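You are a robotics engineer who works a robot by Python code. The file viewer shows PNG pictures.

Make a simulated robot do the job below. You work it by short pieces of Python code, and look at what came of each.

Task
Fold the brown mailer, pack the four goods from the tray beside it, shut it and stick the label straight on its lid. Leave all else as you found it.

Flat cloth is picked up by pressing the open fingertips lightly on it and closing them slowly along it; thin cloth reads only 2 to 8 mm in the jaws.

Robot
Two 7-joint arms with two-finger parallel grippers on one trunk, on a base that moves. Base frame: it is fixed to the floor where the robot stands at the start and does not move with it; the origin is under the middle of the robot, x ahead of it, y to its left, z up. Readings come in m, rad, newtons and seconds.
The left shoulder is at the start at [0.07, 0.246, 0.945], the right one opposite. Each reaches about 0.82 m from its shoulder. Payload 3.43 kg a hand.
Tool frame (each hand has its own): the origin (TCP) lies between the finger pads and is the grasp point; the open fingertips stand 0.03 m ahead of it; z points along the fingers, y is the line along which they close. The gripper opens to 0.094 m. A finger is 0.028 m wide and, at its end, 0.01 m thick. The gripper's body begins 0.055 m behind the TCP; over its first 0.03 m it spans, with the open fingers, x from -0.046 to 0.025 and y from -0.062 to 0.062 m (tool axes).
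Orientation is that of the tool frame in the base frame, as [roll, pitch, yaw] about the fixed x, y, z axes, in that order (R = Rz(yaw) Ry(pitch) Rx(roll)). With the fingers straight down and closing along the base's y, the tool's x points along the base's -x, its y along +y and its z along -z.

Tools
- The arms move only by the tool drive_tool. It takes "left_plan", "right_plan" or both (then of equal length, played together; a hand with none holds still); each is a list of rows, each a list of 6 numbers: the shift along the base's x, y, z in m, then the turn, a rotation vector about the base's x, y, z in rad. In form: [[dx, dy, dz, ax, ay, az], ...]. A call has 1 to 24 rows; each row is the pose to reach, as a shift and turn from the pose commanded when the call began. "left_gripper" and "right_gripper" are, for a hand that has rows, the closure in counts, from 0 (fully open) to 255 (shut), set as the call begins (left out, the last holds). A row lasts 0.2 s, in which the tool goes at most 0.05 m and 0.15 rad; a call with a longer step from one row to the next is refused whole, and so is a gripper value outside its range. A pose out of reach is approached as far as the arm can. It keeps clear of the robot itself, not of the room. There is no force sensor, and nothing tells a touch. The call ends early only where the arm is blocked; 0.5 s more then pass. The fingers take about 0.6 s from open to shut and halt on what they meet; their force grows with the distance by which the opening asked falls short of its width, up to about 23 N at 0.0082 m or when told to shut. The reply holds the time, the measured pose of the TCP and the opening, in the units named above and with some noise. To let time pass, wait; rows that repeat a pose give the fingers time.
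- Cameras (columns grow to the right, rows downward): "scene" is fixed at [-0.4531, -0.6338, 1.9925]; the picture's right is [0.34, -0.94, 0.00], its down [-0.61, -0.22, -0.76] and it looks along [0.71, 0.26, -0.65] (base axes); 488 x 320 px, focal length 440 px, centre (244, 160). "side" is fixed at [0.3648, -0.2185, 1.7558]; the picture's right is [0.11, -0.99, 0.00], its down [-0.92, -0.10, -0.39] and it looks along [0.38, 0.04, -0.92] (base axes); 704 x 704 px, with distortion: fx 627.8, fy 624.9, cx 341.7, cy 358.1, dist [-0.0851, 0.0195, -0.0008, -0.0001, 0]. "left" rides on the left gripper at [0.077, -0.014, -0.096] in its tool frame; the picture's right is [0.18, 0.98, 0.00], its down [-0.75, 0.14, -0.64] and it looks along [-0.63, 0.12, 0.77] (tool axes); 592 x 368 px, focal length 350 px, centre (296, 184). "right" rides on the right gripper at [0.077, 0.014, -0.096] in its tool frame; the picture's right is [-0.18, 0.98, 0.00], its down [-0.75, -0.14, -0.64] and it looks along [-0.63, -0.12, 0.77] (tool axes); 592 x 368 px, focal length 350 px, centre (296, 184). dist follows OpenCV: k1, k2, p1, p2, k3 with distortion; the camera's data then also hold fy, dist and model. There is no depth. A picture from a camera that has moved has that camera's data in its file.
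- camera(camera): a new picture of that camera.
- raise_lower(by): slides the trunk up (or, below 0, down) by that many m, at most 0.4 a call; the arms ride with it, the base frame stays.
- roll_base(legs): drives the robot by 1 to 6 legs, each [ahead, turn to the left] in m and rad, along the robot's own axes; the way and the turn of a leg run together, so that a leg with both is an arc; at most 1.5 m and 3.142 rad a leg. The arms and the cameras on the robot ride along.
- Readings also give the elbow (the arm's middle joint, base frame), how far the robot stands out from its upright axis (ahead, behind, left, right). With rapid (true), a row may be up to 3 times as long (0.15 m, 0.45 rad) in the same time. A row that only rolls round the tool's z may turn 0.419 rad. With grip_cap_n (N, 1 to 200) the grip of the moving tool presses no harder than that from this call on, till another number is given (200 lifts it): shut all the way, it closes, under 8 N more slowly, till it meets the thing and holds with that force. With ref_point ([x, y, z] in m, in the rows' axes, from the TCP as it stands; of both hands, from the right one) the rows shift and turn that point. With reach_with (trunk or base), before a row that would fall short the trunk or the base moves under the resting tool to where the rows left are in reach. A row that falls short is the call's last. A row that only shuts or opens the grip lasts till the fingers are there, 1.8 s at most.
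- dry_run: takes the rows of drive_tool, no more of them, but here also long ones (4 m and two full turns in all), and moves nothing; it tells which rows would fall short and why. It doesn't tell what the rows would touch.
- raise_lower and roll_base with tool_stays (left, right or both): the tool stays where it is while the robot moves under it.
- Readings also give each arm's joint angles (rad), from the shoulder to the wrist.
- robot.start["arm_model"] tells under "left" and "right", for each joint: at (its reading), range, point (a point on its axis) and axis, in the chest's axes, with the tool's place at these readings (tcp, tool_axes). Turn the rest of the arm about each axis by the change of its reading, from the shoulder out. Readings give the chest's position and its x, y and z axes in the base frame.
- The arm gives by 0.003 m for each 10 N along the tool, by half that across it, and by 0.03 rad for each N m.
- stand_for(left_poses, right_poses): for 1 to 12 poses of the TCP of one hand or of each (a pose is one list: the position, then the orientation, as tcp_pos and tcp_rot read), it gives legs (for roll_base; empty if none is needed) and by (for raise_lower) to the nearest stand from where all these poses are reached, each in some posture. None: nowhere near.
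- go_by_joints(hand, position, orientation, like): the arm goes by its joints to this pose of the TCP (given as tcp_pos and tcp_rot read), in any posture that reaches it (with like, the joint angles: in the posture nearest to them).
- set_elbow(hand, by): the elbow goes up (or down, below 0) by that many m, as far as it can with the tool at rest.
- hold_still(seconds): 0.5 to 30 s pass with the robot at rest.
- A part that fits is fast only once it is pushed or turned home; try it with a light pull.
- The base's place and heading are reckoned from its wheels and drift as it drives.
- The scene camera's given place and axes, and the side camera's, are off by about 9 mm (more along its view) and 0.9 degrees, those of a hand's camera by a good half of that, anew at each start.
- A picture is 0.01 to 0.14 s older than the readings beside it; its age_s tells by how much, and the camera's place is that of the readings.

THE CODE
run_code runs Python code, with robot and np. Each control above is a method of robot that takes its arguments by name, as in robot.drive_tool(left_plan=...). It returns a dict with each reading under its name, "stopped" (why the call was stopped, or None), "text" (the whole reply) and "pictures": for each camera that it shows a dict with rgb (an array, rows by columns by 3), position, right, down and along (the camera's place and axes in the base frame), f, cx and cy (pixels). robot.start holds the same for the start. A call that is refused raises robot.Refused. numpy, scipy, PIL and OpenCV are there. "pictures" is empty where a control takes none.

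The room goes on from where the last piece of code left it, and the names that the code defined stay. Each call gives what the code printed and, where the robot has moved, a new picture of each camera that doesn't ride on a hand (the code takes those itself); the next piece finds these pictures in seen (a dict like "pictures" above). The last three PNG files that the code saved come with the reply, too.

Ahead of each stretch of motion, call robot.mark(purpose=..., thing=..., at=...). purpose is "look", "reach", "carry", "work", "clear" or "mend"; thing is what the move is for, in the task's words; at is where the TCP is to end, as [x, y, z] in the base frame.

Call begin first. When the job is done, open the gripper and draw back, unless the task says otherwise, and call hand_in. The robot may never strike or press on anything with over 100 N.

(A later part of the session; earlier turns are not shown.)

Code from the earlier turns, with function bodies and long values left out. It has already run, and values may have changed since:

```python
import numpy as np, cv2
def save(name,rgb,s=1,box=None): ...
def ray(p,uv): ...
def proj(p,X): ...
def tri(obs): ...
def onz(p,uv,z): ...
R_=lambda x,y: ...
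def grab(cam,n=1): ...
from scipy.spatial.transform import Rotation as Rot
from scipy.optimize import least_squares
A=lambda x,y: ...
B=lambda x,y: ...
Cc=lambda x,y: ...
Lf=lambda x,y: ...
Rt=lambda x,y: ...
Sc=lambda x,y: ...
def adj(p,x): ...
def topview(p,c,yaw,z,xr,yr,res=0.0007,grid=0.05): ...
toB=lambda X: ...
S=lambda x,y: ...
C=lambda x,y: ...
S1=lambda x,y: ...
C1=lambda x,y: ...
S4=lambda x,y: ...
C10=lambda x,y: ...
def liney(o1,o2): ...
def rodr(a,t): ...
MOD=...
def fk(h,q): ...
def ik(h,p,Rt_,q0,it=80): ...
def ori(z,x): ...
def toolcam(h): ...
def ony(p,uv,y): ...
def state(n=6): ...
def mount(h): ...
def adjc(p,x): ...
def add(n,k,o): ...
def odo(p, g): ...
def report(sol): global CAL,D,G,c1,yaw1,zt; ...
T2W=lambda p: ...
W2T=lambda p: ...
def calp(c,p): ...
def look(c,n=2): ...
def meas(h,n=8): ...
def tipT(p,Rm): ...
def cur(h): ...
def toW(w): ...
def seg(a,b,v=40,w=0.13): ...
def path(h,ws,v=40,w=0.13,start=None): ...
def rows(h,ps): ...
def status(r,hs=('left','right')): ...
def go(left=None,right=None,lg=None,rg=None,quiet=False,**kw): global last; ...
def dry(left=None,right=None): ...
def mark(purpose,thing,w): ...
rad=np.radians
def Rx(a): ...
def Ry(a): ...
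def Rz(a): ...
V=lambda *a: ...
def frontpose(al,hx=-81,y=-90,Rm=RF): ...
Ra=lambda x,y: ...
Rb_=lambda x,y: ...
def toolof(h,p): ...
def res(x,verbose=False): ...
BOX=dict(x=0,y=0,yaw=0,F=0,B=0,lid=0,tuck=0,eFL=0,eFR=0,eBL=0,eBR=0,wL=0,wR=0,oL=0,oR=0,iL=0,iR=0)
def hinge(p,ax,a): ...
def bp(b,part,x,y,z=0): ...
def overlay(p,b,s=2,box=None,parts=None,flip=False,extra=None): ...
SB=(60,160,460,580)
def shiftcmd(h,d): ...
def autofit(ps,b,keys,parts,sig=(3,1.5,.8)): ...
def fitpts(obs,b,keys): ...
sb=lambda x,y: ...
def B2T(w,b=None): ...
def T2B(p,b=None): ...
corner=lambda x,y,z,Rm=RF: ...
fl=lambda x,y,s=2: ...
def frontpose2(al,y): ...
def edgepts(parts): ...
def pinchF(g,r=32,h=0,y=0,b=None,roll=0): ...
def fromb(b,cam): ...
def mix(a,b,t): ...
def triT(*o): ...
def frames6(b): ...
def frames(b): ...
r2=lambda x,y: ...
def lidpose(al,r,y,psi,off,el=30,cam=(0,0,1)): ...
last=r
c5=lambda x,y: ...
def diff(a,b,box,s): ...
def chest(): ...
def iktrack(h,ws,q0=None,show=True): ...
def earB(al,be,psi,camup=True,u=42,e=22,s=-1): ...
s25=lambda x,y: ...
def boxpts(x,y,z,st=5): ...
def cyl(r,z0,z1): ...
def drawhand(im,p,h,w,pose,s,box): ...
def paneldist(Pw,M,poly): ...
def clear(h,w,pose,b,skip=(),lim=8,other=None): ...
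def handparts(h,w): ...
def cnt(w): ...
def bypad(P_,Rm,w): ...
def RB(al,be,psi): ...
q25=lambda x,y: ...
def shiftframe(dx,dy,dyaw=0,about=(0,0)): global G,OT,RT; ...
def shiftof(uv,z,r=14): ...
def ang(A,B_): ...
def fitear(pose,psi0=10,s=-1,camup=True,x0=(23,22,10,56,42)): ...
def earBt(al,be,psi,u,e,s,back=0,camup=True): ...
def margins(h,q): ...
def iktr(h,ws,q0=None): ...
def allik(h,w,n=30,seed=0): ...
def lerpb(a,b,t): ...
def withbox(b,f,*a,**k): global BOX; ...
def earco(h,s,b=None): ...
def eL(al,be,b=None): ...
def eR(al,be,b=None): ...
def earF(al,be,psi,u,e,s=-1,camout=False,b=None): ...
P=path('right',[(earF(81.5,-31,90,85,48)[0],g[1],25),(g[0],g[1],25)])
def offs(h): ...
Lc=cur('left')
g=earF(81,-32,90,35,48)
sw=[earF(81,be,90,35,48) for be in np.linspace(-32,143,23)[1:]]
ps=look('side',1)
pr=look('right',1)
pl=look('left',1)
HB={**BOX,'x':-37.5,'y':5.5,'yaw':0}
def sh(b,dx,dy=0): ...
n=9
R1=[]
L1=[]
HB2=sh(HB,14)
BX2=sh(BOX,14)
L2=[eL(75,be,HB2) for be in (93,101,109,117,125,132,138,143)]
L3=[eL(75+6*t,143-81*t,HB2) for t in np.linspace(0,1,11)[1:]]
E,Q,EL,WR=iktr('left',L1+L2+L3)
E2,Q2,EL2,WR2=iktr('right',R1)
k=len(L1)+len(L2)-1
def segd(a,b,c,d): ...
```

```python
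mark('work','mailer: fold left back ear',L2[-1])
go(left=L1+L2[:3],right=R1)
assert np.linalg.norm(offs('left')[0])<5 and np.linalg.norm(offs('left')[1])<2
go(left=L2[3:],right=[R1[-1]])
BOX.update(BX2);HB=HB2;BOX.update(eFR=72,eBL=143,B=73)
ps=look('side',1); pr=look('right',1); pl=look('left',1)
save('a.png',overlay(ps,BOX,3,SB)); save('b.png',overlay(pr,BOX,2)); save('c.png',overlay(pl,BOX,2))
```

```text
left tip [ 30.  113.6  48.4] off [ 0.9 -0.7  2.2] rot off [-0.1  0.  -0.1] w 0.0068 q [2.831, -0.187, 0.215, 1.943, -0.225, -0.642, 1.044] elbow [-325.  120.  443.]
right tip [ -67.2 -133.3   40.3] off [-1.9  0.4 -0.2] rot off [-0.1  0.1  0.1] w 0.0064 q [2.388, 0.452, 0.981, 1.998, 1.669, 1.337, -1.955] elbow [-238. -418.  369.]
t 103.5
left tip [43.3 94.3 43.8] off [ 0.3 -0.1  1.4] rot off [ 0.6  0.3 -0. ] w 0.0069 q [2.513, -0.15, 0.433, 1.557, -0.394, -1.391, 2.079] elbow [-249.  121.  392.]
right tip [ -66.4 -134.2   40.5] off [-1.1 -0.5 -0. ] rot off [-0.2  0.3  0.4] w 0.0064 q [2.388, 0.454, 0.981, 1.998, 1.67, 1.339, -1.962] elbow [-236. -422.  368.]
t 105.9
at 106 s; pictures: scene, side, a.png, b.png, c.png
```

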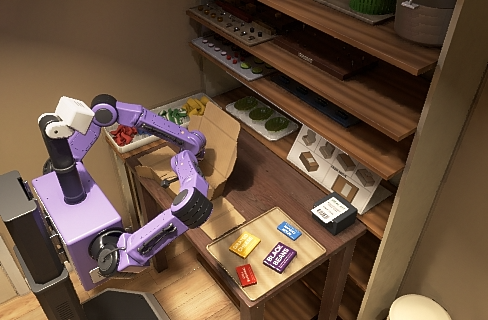

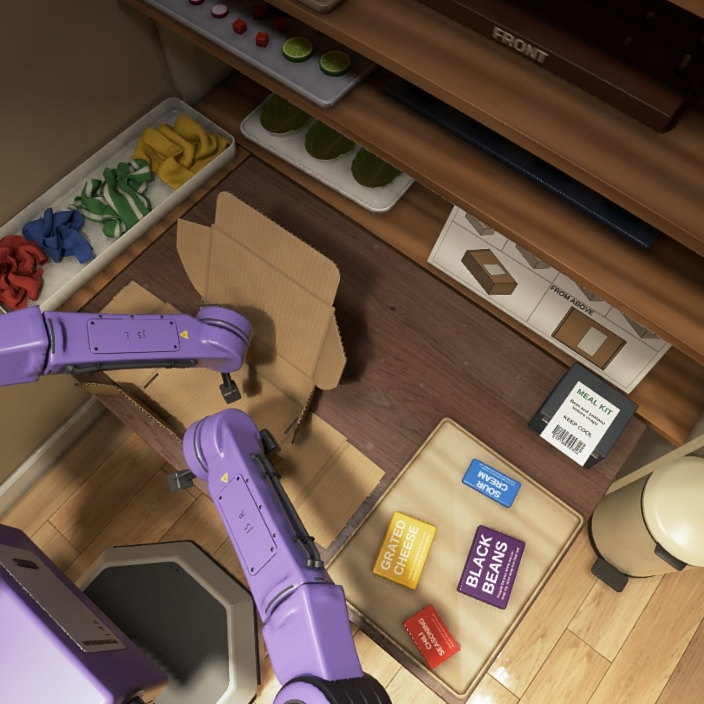

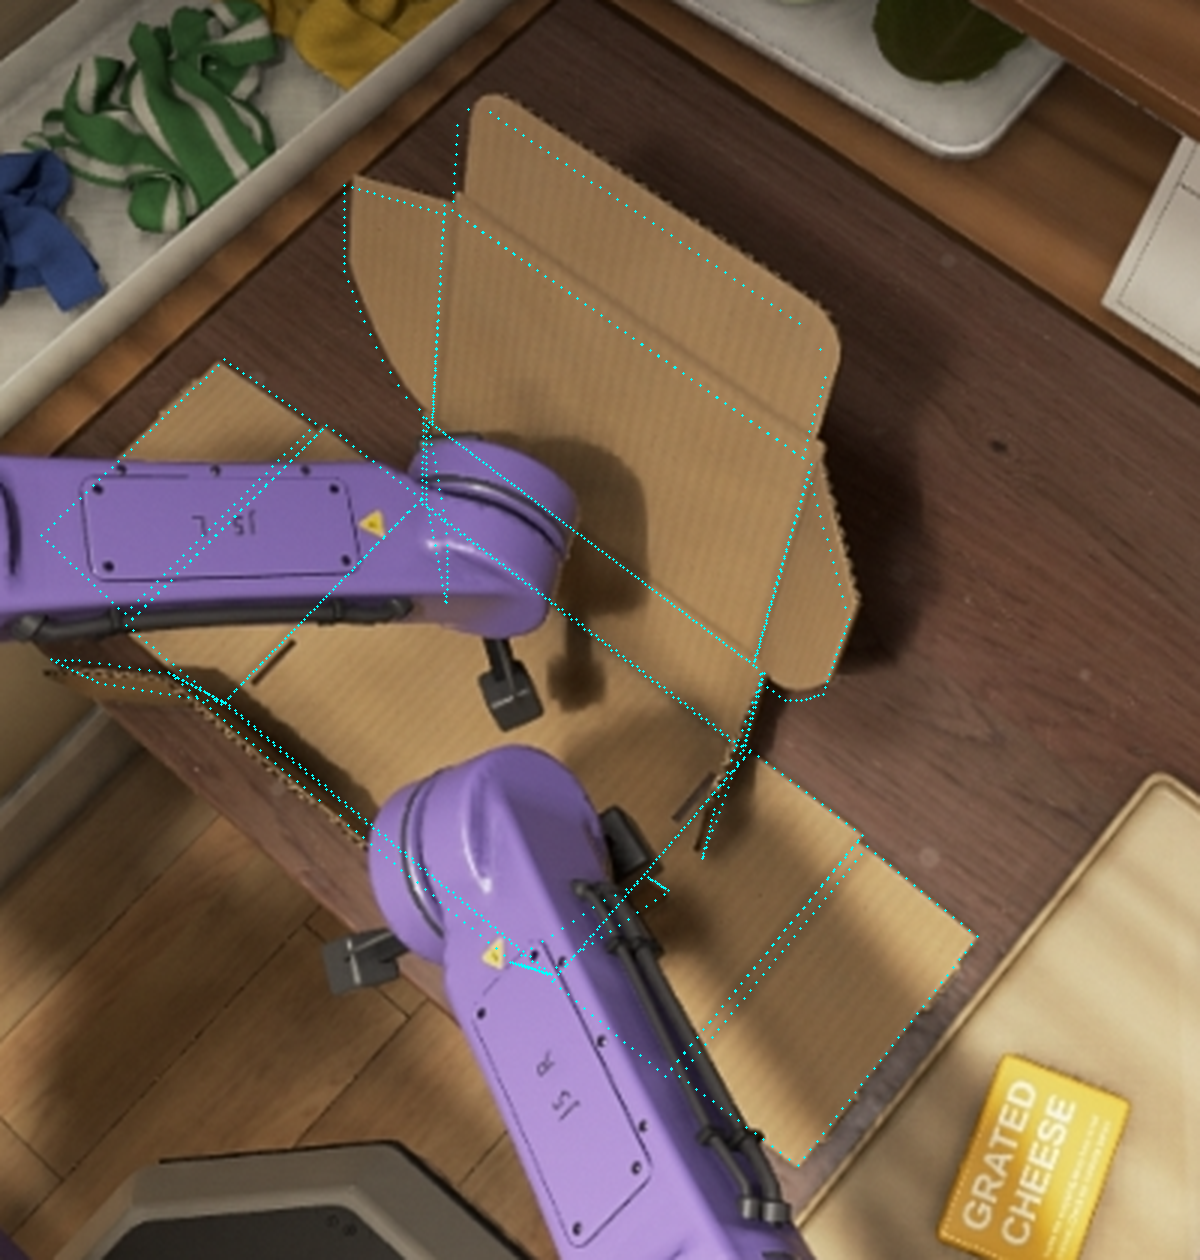

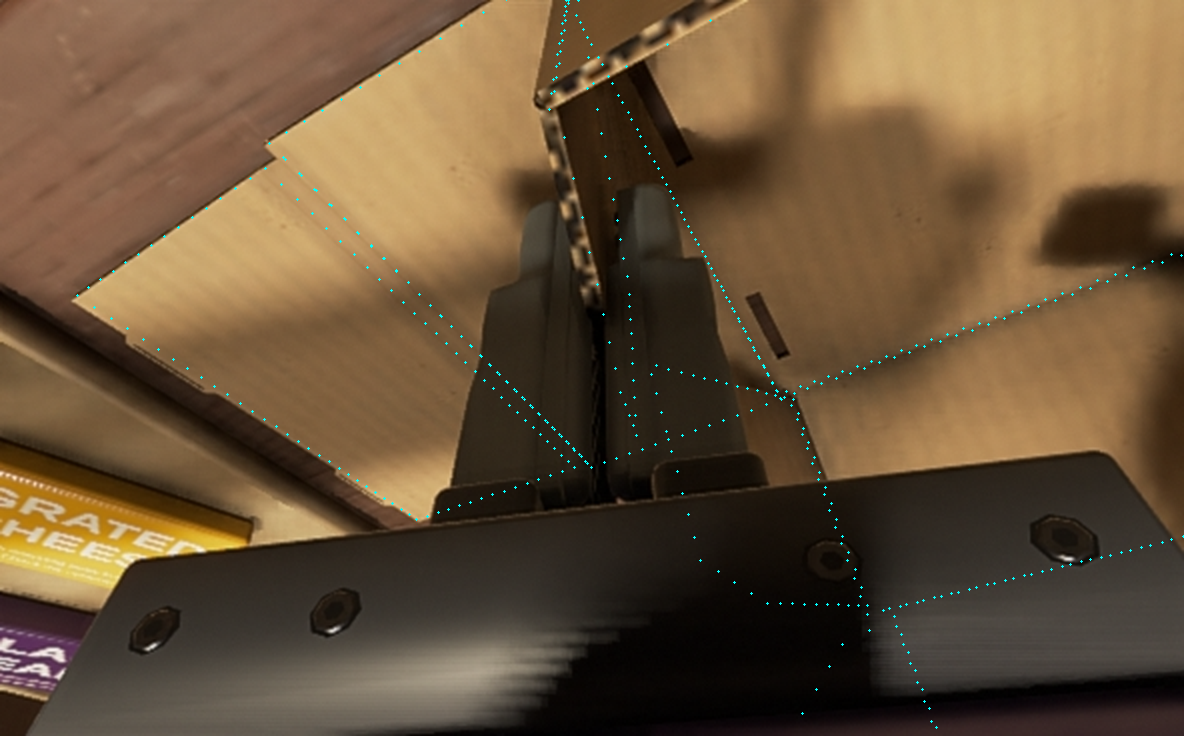

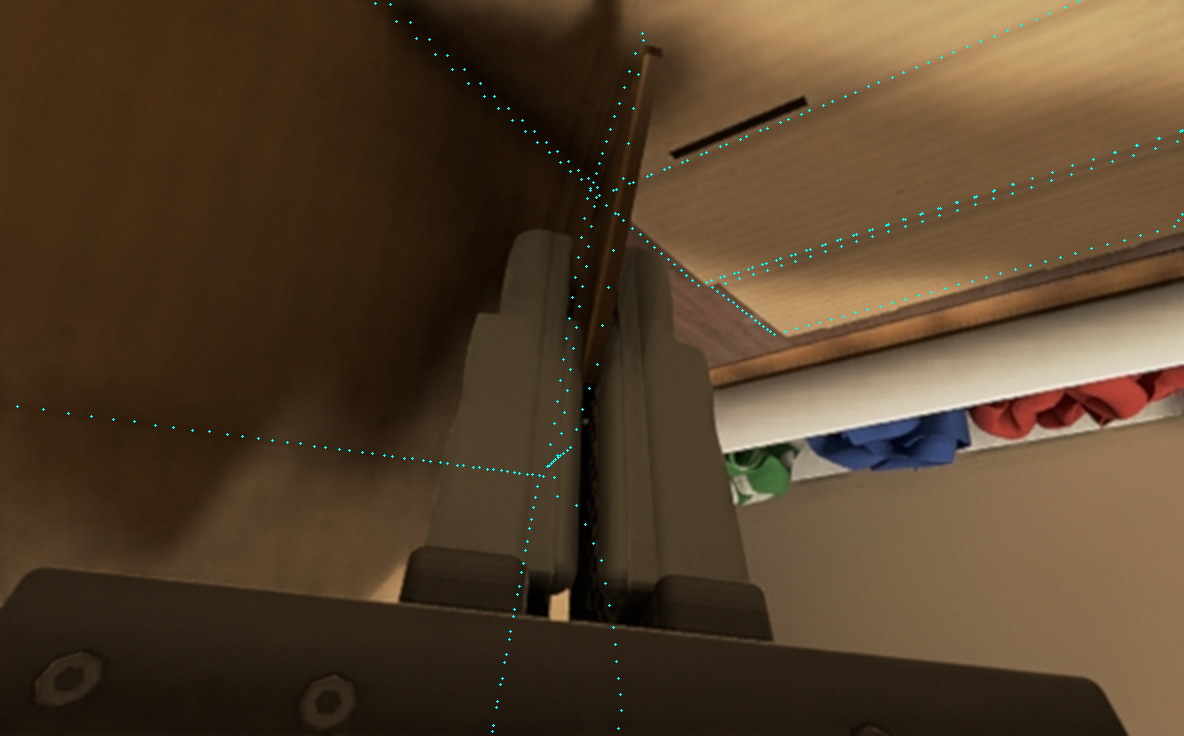

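```python
L3=[eL(75+7*t,143-81*t,HB) for t in np.linspace(0,1,11)[1:]]
Rc=cur('right')
go(left=L3,right=[Rc])
BOX.update(eBL=62,B=78)
def sideH(lam,d,z,x=0,s=-1,b=None):
    "tip centre d outside the side hinge, z up; the hand leans outward by lam; camera toward the robot"
    return B2T((V(x,s*(125.5+d),z),ori((0,-s*np.sin(rad(lam)),-np.cos(rad(lam))),(-1,0,0))),b)
def rollabout(w,rho,b=None,s=1):
    "pose w after the blank is tilted by rho about its side hinge s (the other side goes up)"
    b=b or BOX;c=B2T((V(0,s*125.5,-2.4),np.eye(3)),b)[0];M=Rz(b['yaw'])@Rx(-s*rho)@Rz(-b['yaw']);return (c+M@(w[0]-c),M@w[1])
def tilted(b,rho,s=1):
    c=rollabout((V(b['x'],b['y'],0),np.eye(3)),rho,b,s)[0];return {**b,'x':c[0],'y':c[1],'z':c[2],'roll':-s*rho,('oL' if s>0 else 'oR'):rho}
for rho in(7,14): print(rho,clear('left',7,rollabout(L3[-1],rho),tilted(BOX,rho),skip=('eBL',),lim=20))
up=earF(81,72,90,92,48);pre=sideH(70,186,62)
mid=(V(pre[0][0]-15,-255,135),Rot.from_matrix([up[1],pre[1]]).mean(weights=[.45,.55]).as_matrix())
P=path('right',[(up[0],up[1],30),mid,pre],w=0.14)
for w in P: print(w[0].round(0),clear('right',10,w,BOX,lim=12))
E,Q,EL,WR=iktr('right',P+[sideH(70,118,36)]);print(E.max(),Q[-1].round(2),EL[-1].round(0),WR[-1].round(0))
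ps=look('side',1); pr=look('right',1); pl=look('left',1)
save('a.png',overlay(ps,BOX,3,SB)); save('c.png',overlay(pl,BOX,2))
```

```text
left tip [ 25.1 147.4  45.1] off [-1.  -0.3  3.1] rot off [-0.5 -0.6  0.1] w 0.0069 q [2.648, 0.977, 0.483, 2.091, -1.079, -0.777, 0.548] elbow [-335.  411.  321.]
right tip [ -68.2 -133.9   39.5] off [-2.8 -0.2 -1. ] rot off [-0.2  0.3  0.4] w 0.0064 q [2.388, 0.454, 0.983, 1.998, 1.672, 1.34, -1.963] elbow [-238. -419.  367.]
t 108.5
7 []
14 []
[ -70. -134.   69.] ['f+/eFR 5', 'f-/eFR 5']
[ -74. -134.   97.] []
[ -67. -158.  104.] []
[ -59. -182.  112.] []
[ -51. -207.  120.] []
[ -43. -231.  127.] []
[ -36. -255.  135.] []
[ -32. -268.  117.] []
[ -28. -281.   98.] []
[ -24. -294.   80.] []
[ -21. -307.   62.] []
0.1499868043555091 [ 0.61  1.19  2.56  1.94  1.93  1.28 -2.98] [-352. -555.   39.] [ -59. -392.   35.]
at 108 s; pictures: scene, side, a.png, c.png
```

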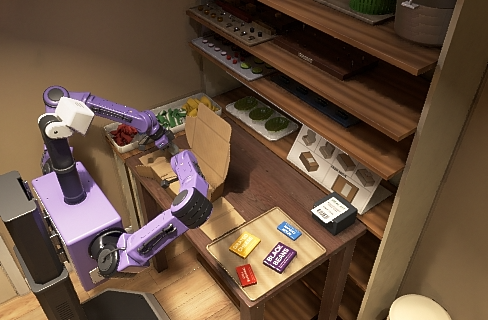

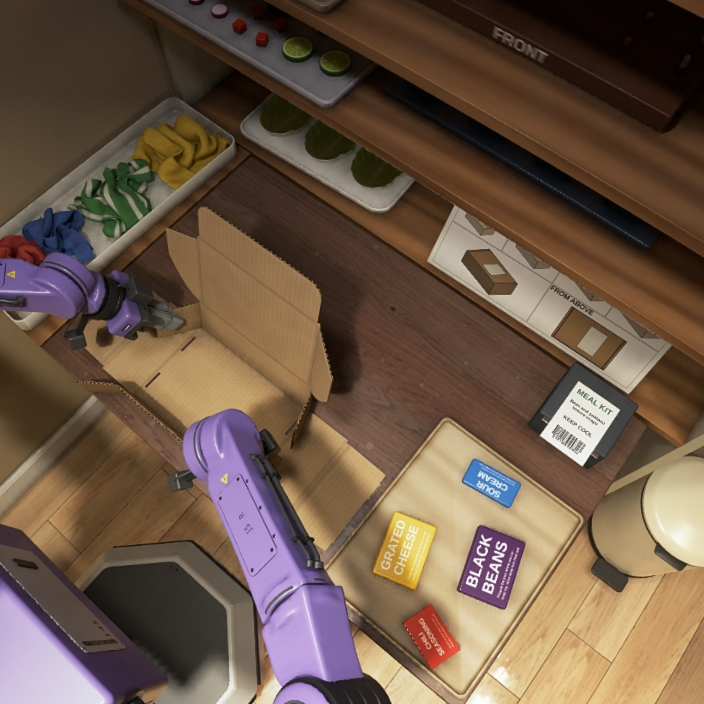

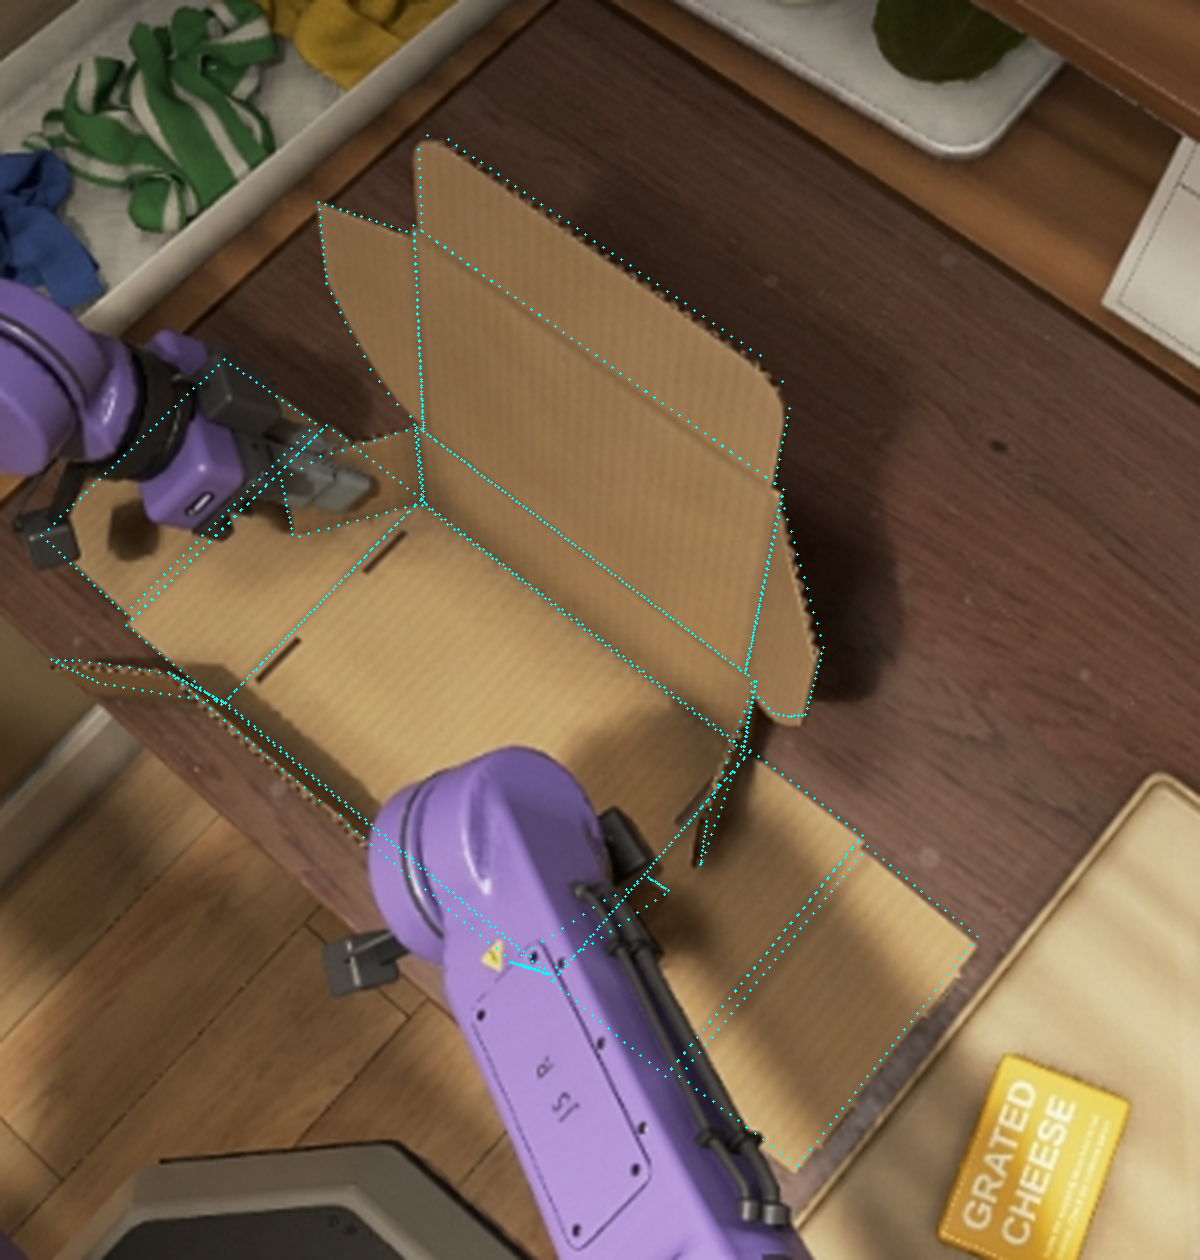

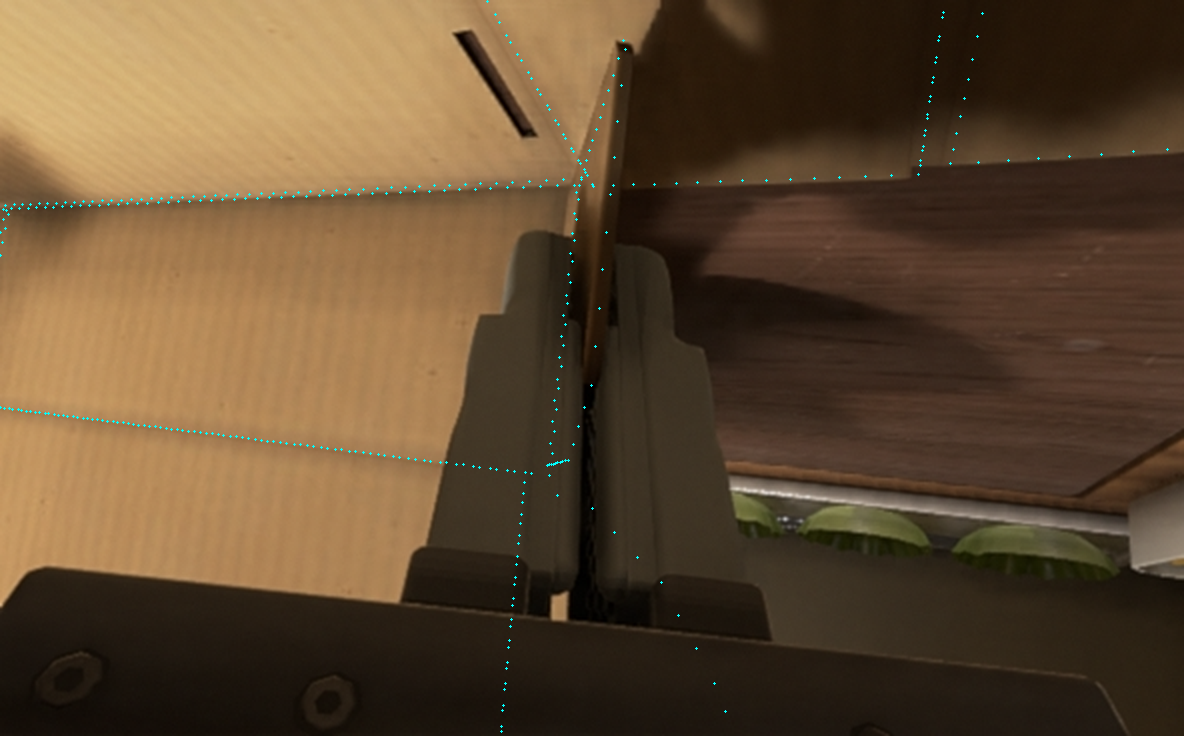

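```python
def fkT(h,q):
    cp,cR=chest();x,Rm,pts,axs=fk(h,q);return tipT(cp+cR@x,cR@Rm)
def jpath(h,q0,q1,tips,w=0.135,v=42,n=80):
    "rows along a joint blend of q0..q1, with the tip pulled onto the polyline tips (by joints 1-4)"
    tips=np.array(tips,float);s_=np.r_[0,np.cumsum(np.linalg.norm(np.diff(tips,axis=0),axis=1))];s_/=s_[-1];out=[];Qs=[]
    for t in np.linspace(0,1,n):
        qn=np.array(q0)*(1-t)+np.array(q1)*t;tp=np.array([np.interp(t,s_,tips[:,i]) for i in range(3)])
        r=least_squares(lambda d:np.r_[fkT(h,qn+np.r_[d,0,0,0])[0]-tp,3*d],np.zeros(4));q=qn+np.r_[r.x,0,0,0];out.append((tp,fkT(h,q)[1]));Qs.append(q)
    cost=np.r_[0,np.cumsum([max(np.linalg.norm(toW(a)[0]-toW(b)[0])*1000/v,rad(ang(a[1],b[1]))/w) for a,b in zip(out,out[1:])])];m=int(np.ceil(cost[-1]));res=[]
    for c in np.linspace(0,cost[-1],m+1)[1:]:
        k=min(n-2,np.searchsorted(cost,c)-1);f=(c-cost[k])/(cost[k+1]-cost[k]);res.append((out[k][0]*(1-f)+out[k+1][0]*f,Rot.from_matrix([out[k][1],out[k+1][1]]).mean(weights=[1-f+1e-9,f+1e-9]).as_matrix()))
    return res,np.array(Qs)
up=earF(81,72,90,95,48);pre=sideH(70,186,64)
E,Q,_,_=iktr('right',[up]);qa=Q[-1]
E,Q,EL,WR=iktr('right',[pre],q0=[2.05,0.8,0.65,1.6,0.75,-1.0,-0.5]);qb=Q[-1];print(E,qa.round(2),qb.round(2),EL,WR)
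J,Qs=jpath('right',qa,qb,[up[0],(-55,-200,128),(-35,-275,122),pre[0]]);J[-1]=pre
P=path('right',[(up[0],up[1],30)])+J
for w in P: print(w[0].round(0),w[1][:,2].round(2),clear('right',20,w,BOX,lim=12))
dry(right=P+[sideH(70,150,48),sideH(70,118,36)])
E,Q,EL,WR=iktr('right',P);print(E.max());print(Q[::2].round(2))
```

```text
[0.0001] [ 2.49  0.48  1.03  1.96  1.74  1.47 -2.07] [ 2.45  1.07  0.3   1.66  0.57 -1.44  0.04] [[-319.806  -564.1684  276.6303]] [[ -17.5836 -513.8519  139.2038]]
[ -70. -134.   70.] [ 0.16  0.   -0.99] ['f+/eFR 10', 'f-/eFR 10']
[ -75. -134.  100.] [ 0.16  0.   -0.99] []
[ -72. -143.  103.] [ 0.27  0.06 -0.96] []
[ -69. -152.  107.] [ 0.38  0.12 -0.92] []
[ -66. -162.  112.] [ 0.46  0.2  -0.86] []
[ -63. -172.  116.] [ 0.54  0.27 -0.79] []
[ -59. -186.  122.] [ 0.63  0.31 -0.71] []
[ -53. -206.  128.] [ 0.7   0.33 -0.63] []
[ -53. -206.  127.] [ 0.69  0.39 -0.61] []
[ -53. -207.  127.] [ 0.68  0.45 -0.58] []
[ -53. -207.  127.] [ 0.66  0.51 -0.54] []
[ -53. -207.  127.] [ 0.66  0.57 -0.49] []
[ -53. -208.  127.] [ 0.65  0.62 -0.43] []
[ -53. -208.  127.] [ 0.65  0.67 -0.37] []
[ -53. -208.  127.] [ 0.65  0.7  -0.31] []
[ -53. -209.  127.] [ 0.65  0.72 -0.25] []
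[ -50. -217.  127.] [ 0.68  0.72 -0.15] []
[ -47. -229.  126.] [ 0.71  0.7  -0.05] []
[ -43. -244.  124.] [0.72 0.69 0.07] []
[ -38. -263.  123.] [0.7  0.69 0.2 ] []
[ -34. -278.  116.] [0.63 0.73 0.28] ['wrist/tray 0']
[ -31. -285.  104.] [0.53 0.8  0.27] ['rail/tray 7', 'body/tray 2', 'ring/tray 2', 'wrist/table -5.3', 'wrist/tray 0']
[ -28. -290.   95.] [0.44 0.87 0.23] ['rail/tray 3', 'body/tray 0', 'ring/tray 0', 'wrist/table -4.5', 'wrist/tray 0']
[ -27. -294.   88.] [0.36 0.92 0.16] ['rail/tray 4', 'body/tray 3', 'ring/tray 6', 'wrist/table 6.7', 'wrist/tray 0']
[ -25. -297.   83.] [0.29 0.96 0.06] ['rail/tray 8', 'body/tray 10', 'wrist/tray 0']
[ -24. -299.   79.] [ 0.22  0.98 -0.04] []
[ -23. -301.   74.] [ 0.15  0.98 -0.14] []
[ -22. -304.   69.] [ 0.07  0.97 -0.25] []
[ -21. -307.   64.] [-0.01  0.94 -0.34] []
right hand would fall short: row 6, 7, 8, 9, 10, 11, 12, 13, 14 (row 6: joint 4 at its end (1 is at the shoulder); short by 0.007 m and 0.052 rad; another posture of the arm reaches the last pose; with reach_with the robot looks for a place from which the rows are in reach)
0.08797547522191364
[[ 2.44  0.47  1.01  1.98  1.71  1.4  -2.01]
 [ 2.54  0.57  1.02  2.08  1.66  1.37 -1.97]
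 [ 2.61  0.79  0.96  2.29  1.47  1.16 -1.78]
 [ 2.69  1.03  0.85  2.47  1.19  1.03 -1.62]
 [ 2.74  1.22  0.74  2.51  1.1   0.93 -1.64]
 [ 2.74  1.37  0.66  2.51  1.18  0.79 -1.57]
 [ 2.77  1.53  0.55  2.51  1.25  0.65 -1.49]
 [ 2.81  1.7   0.41  2.51  1.31  0.54 -1.44]
 [ 2.8   1.94  0.33  2.51  1.32  0.48 -1.48]
 [ 2.68  2.23  0.32  2.49  1.58  0.35 -1.83]
 [ 2.81  2.56  0.29  2.27  2.02  0.74 -2.68]
 [ 2.96  2.5   0.26  2.05  2.02  1.12 -2.98]
 [ 2.96  2.31  0.28  2.04  1.98  1.21 -2.98]
 [ 2.96  2.2   0.33  2.03  1.83  1.36 -2.98]
 [ 2.96  2.02  0.33  2.04  1.79  1.43 -2.98]]
at 108 s; pictures: scene, side
```

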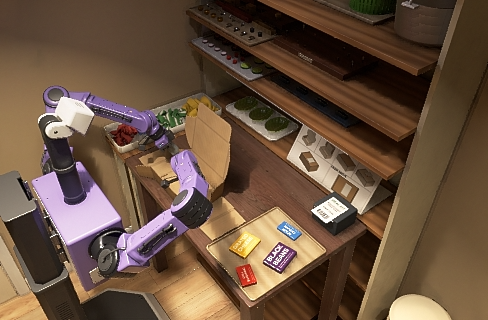

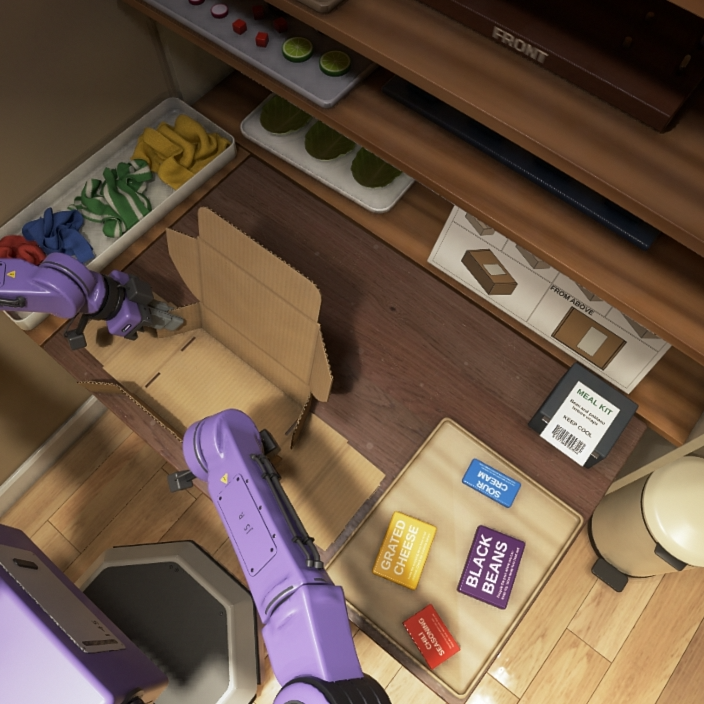

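```python
def viaq(h,tip,qa,qb):
    q0=(np.array(qa)+qb)/2;q0[5]=0;za=fkT(h,qa)[1];zb=fkT(h,qb)[1];r=MOD[h]['rng']
    def res(x):
        q=np.r_[x[:5],0,x[5]];p,Rm=fkT(h,q);return np.r_[p-tip,0.3*ang(Rm,za),0.3*ang(Rm,zb),10*(q-q0)]
    lo=np.r_[r[:5,0]+.15,r[6,0]];hi=np.r_[r[:5,1]-.2,r[6,1]]
    s_=least_squares(res,np.clip(np.r_[q0[:5],q0[6]],lo+.01,hi-.01),bounds=(lo,hi));x=s_.x;return np.r_[x[:5],0,x[5]]
for tip in((40,-245,95),(70,-260,85),(90,-280,85)):
    qv=viaq('right',V(*tip),qa,qb);wv=fkT('right',qv);print(tip,qv.round(2),wv[0].round(0),wv[1][:,2].round(2),round(ang(wv[1],up[1])),round(ang(wv[1],pre[1])))
    J1,_=jpath('right',qa,qv,[up[0],(-40,-185,112),wv[0]],n=40);J2,_=jpath('right',qv,qb,[wv[0],(wv[0][0]*.5-10,-300,85),pre[0]],n=40);J2[-1]=pre
    P=path('right',[(up[0],up[1],30)])+J1+J2;print(len(P),[c_ for w in P[2:] for c_ in clear('right',20,w,BOX,lim=12)])
    dry(right=P+[sideH(70,118,36)])
    E,Q,EL,WR=iktr('right',P);print(E.max().round(3),Q[-1].round(2))
```

```text
(40, -245, 95) [ 2.77  1.08  0.24  2.21  1.01  0.   -1.16] [  42. -243.   93.] [ 0.68  0.62 -0.39] 61 45
21 []
every row is in reach
0.068 [ 0.7   1.24  2.56  1.83  1.93  1.42 -2.98]
(70, -260, 85) [ 2.77  0.8   0.21  2.12  1.08  0.   -1.09] [  71. -259.   84.] [ 0.69  0.5  -0.52] 52 51
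19 []
every row is in reach
0.068 [ 0.7   1.24  2.56  1.83  1.93  1.42 -2.98]
(90, -280, 85) [ 2.77  0.7   0.17  2.06  1.1   0.   -1.07] [  90. -279.   84.] [ 0.71  0.42 -0.56] 49 55
19 []
every row is in reach
0.068 [ 0.7   1.24  2.56  1.83  1.93  1.42 -2.98]
at 108 s; pictures: scene, side
```

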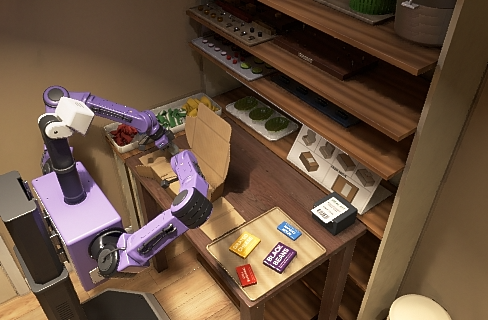

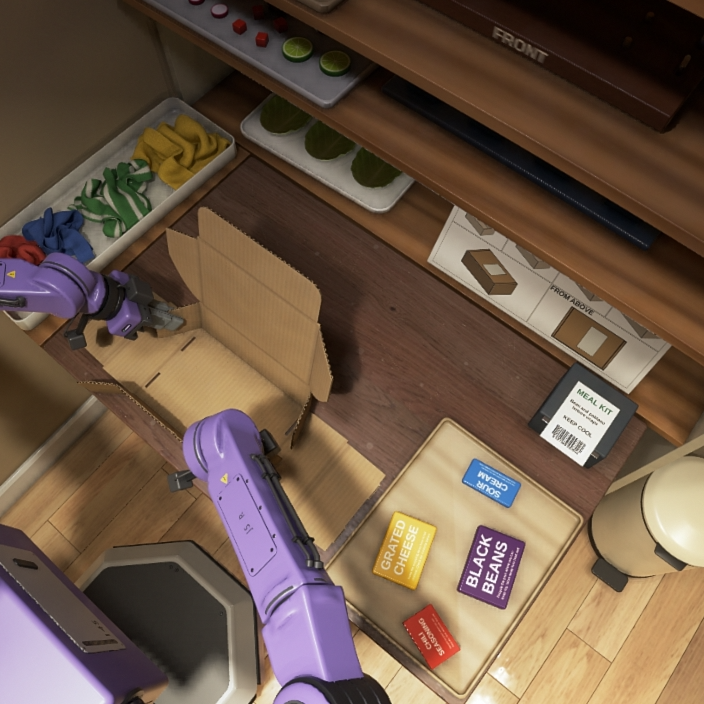

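```python
def dryt(**k):
    pl={h:list(p) for h,p in k.items()};return robot.dry_run(**{h+'_plan':rows(h,pl[h]) for h in pl})['text']
for tip in((40,-245,95),(70,-260,85),(90,-280,85)):
    qv=viaq('right',V(*tip),qa,qb);wv=fkT('right',qv)
    J1,_=jpath('right',qa,qv,[up[0],(-40,-185,112),wv[0]],n=40);J2,_=jpath('right',qv,qb,[wv[0],(wv[0][0]*.5-10,-300,85),pre[0]],n=40);J2[-1]=pre
    P=path('right',[(up[0],up[1],30)])+J1+J2
    for a in(-90,90): print(tip,a,dryt(right=P+[(pre[0],pre[1]@Rz(a/2)),(pre[0],pre[1]@Rz(a))]))
print(dryt(right=path('right',[(up[0],up[1],30),mid,pre],w=0.14)))
```

```text
(40, -245, 95) -90 every row is in reach
(40, -245, 95) 90 every row is in reach
(70, -260, 85) -90 every row is in reach
(70, -260, 85) 90 every row is in reach
(90, -280, 85) -90 every row is in reach
(90, -280, 85) 90 every row is in reach
right hand would fall short: row 9, 10, 11 (row 9: joint 7 at its end (1 is at the shoulder); short by 0.015 m and 0.07 rad; another posture of the arm reaches the last pose; with reach_with the robot looks for a place from which the rows are in reach)
at 108 s; pictures: scene, side
```

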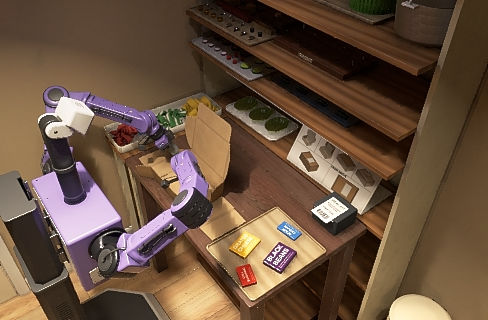

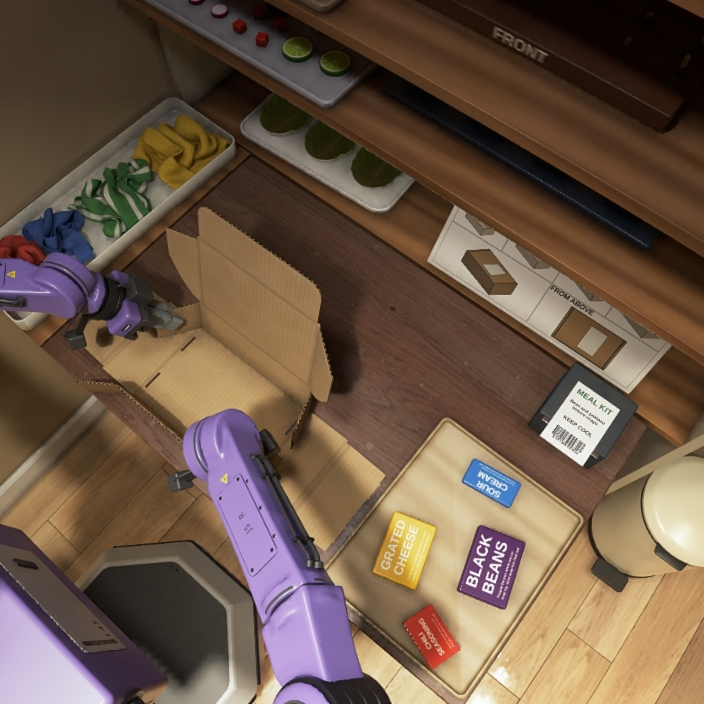

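```python
qv=viaq('right',V(70,-260,85),qa,qb);wv=fkT('right',qv)
J1,_=jpath('right',qa,qv,[up[0],(-40,-185,112),wv[0]],n=40);J2,_=jpath('right',qv,qb,[wv[0],(25,-300,85),pre[0]],n=40);J2[-1]=pre
Lc=cur('left');Rc=cur('right')
mark('clear','mailer: right front ear',up)
go(left=[Lc],right=[Rc]+path('right',[(up[0],up[1],30)])+J1[:2],rg=cnt(26),quiet=True)
mark('reach','mailer: right side flap',sideH(70,118,36))
go(left=[Lc],right=J1[2:]+J2,rg=cnt(3))
BOX.update(eFR=66)
ps=look('side',1); pr=look('right',1); pl=look('left',1)
save('a.png',overlay(ps,BOX,3,SB)); save('b.png',overlay(pr,BOX,2)); save('c.png',overlay(pl,BOX,2))
```

```text
left tip [ 24.8 145.8  44.5] off [-1.3 -1.9  2.5] rot off [-0.5 -0.5 -0. ] w 0.0069 q [2.646, 0.977, 0.483, 2.091, -1.077, -0.778, 0.545] elbow [-336.  408.  324.]
right tip [  37.9 -287.9   81.9] off [58.6 19.3 17.9] rot off [ -2.5 -12.1 -32.9] w 0.0033 q [2.119, 1.494, 0.922, 2.047, 2.442, 0.508, -3.021] elbow [-385. -601.  192.]
t 112.9
at 113 s; pictures: scene, side, a.png, b.png, c.png
```

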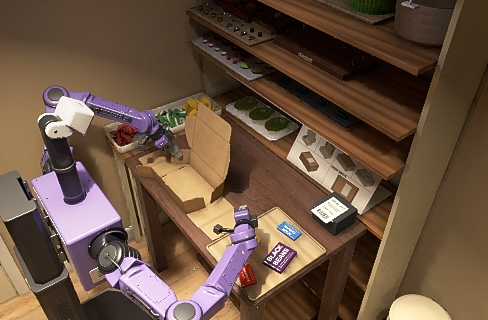

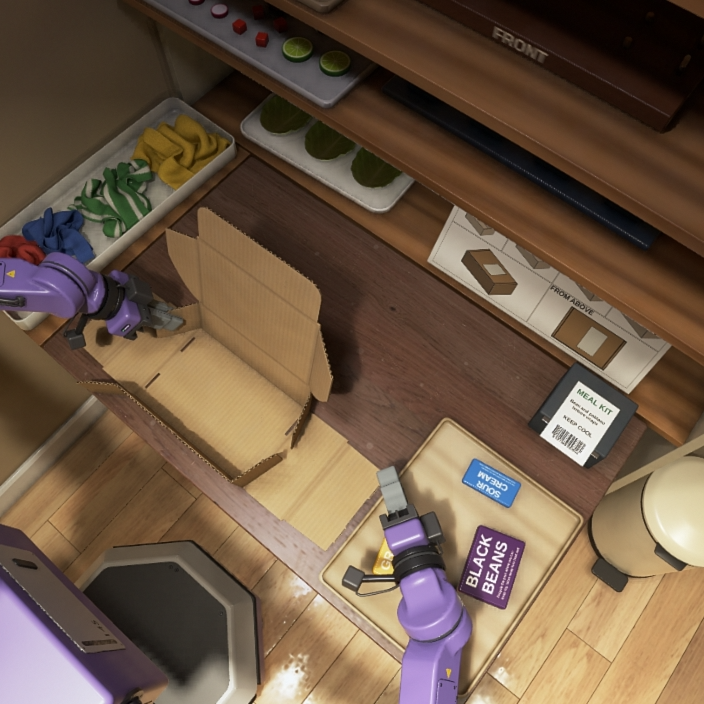

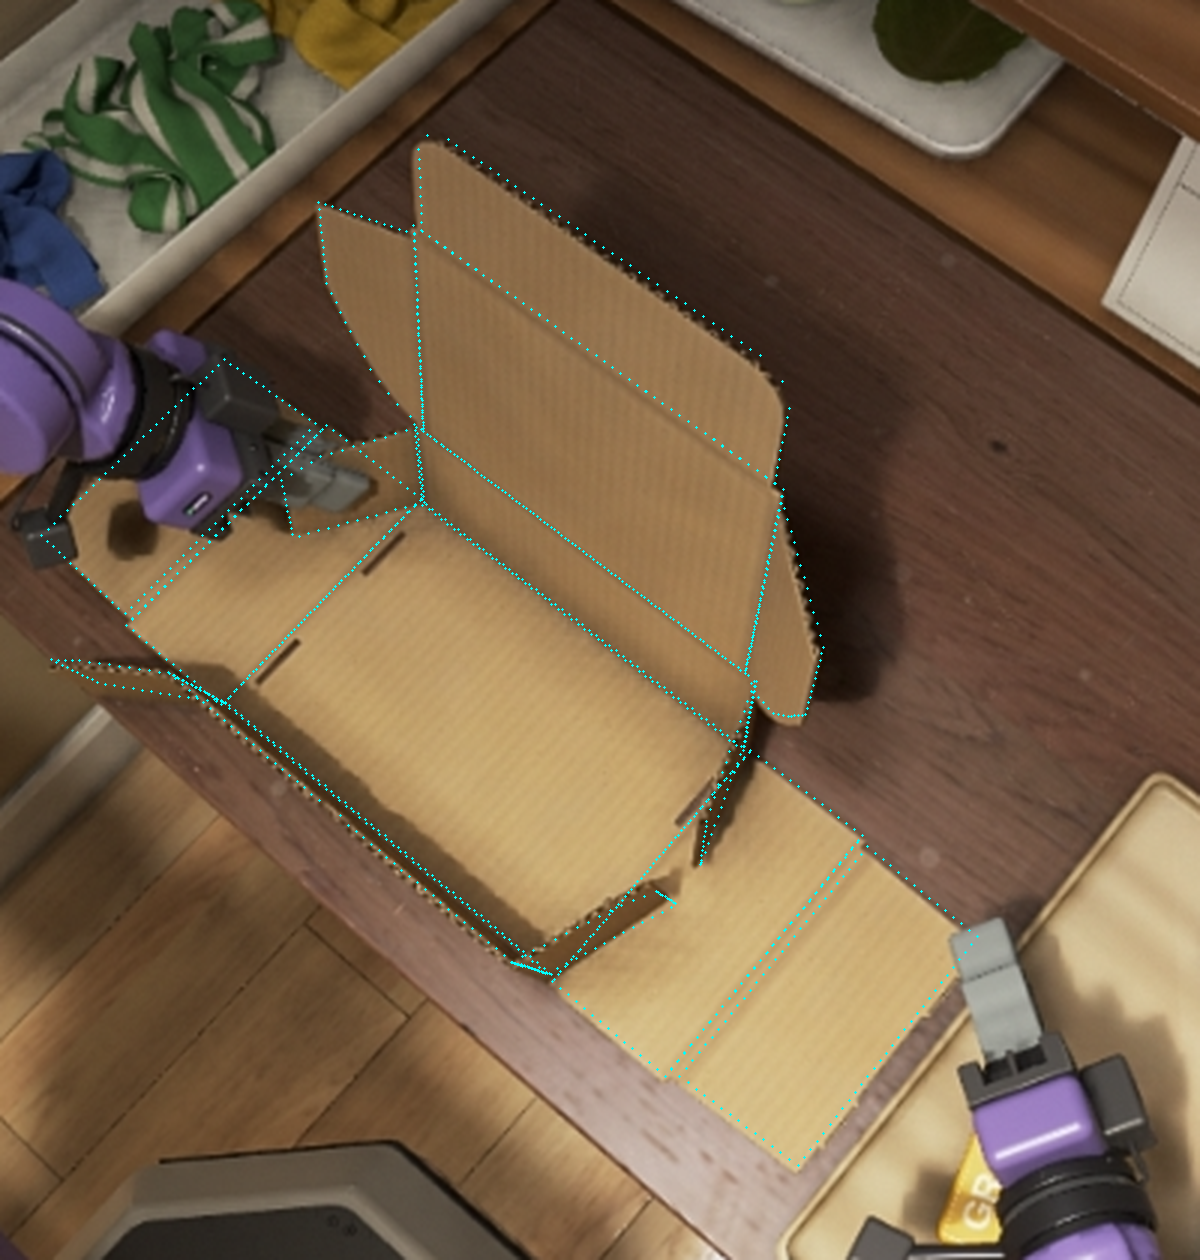

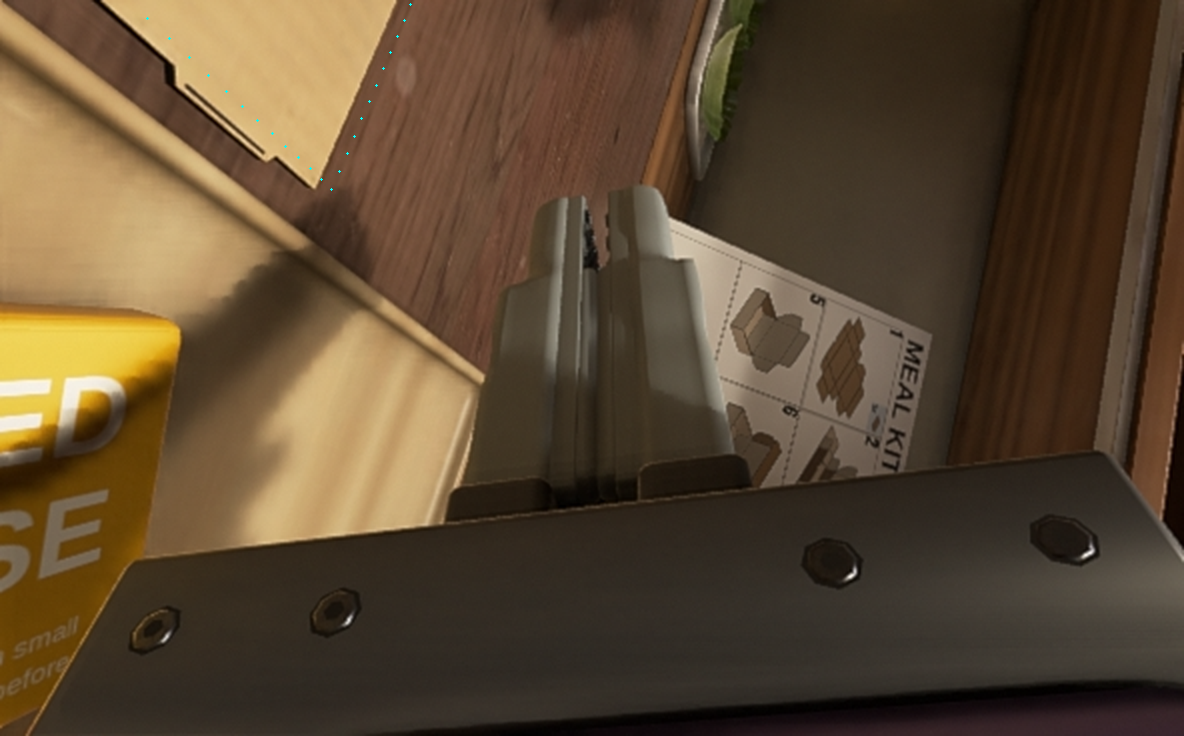

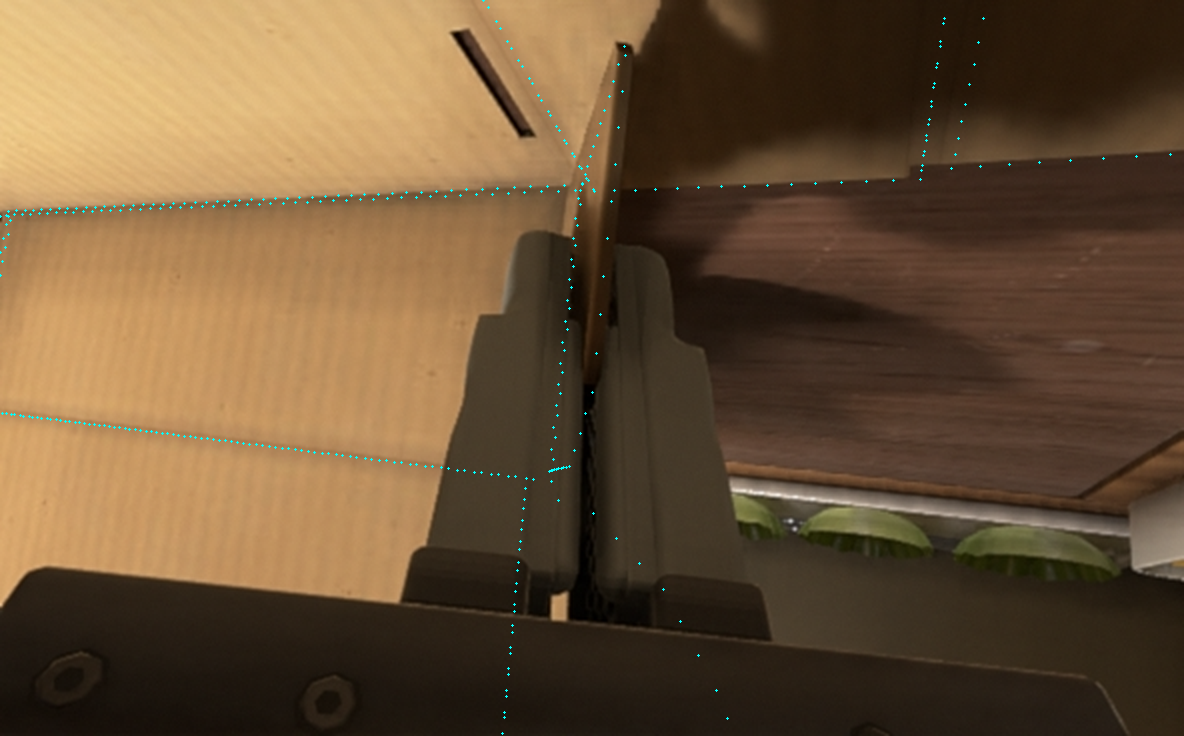

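```python
print(last['text'])
P=J1[2:]+J2
m=meas('right',10);t=tipT(m[0],m[1]);print(t[0])
for i,w in enumerate(P): print(i+1,(w[0]-t[0]).round(1),round(ang(w[1],t[1]),1))
```

```text
time_s: 112.9
left_tcp_pos: [0.7883, 0.1076, 0.8325]
left_tcp_rot: [-3.059, 0.584, 2.101]
left_width: 0.0069
left_joint angles: [2.646, 0.977, 0.483, 2.091, -1.077, -0.778, 0.545]
left_elbow: [0.6452, 0.5127, 1.0869]
right_tcp_pos: [0.5334, -0.2824, 0.8546]
right_tcp_rot: [1.906, 0.212, 1.979]
right_width: 0.0033
right_joint angles: [2.119, 1.494, 0.922, 2.047, 2.442, 0.508, -3.021]
right_elbow: [0.0342, -0.292, 0.955]
right hand out of reach, approached as far as the arm can: row 10 (row 10: joint 7 at its end (1 is at the shoulder); short by 0.012 m and 0.105 rad)
left joints allow a turn about the tool's z of: [3.665, -4.189]
right joints allow a turn about the tool's z of: [6.283, 0.0]
trunk travel left (down, up): [-0.524, 0.316]
robot x, y, heading: [0.2366, 0.2117, -0.594]
stands out: [0.555, 0.272, 0.559, 0.6]
chest position: [0.2338, 0.2135, 0.9444]
chest axes: [[0.8284, -0.5602, 0.0004], [0.5602, 0.8284, 0.0001], [-0.0004, 0.0002, 1.0]]
[  38.8648 -288.9282   81.5101]
1 [-84.2 111.7  28.6] 53.5
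2 [-67.   96.   27.5] 48.3
3 [-44.2  80.8  21.7] 42.4
4 [-20.7  65.1  15.7] 36.2
5 [ 3.6 48.8  9.5] 29.7
6 [31.9 30.   2.3] 23.5
7 [22.7 21.7  2.6] 16.2
8 [12.5 12.5  2.8] 8.8
9 [1.3 2.5 3.1] 1.4
10 [-9.8 -7.4  3.4] 6.1
11 [-19.9 -12.    0.7] 13.6
12 [-31.9 -13.9  -4.8] 19.8
13 [-42.2 -15.5  -9.5] 24.3
14 [-51.2 -16.9 -13.7] 29.4
15 [-59.6 -18.2 -17.5] 35.1
at 113 s; pictures: none, as the robot has not moved
```

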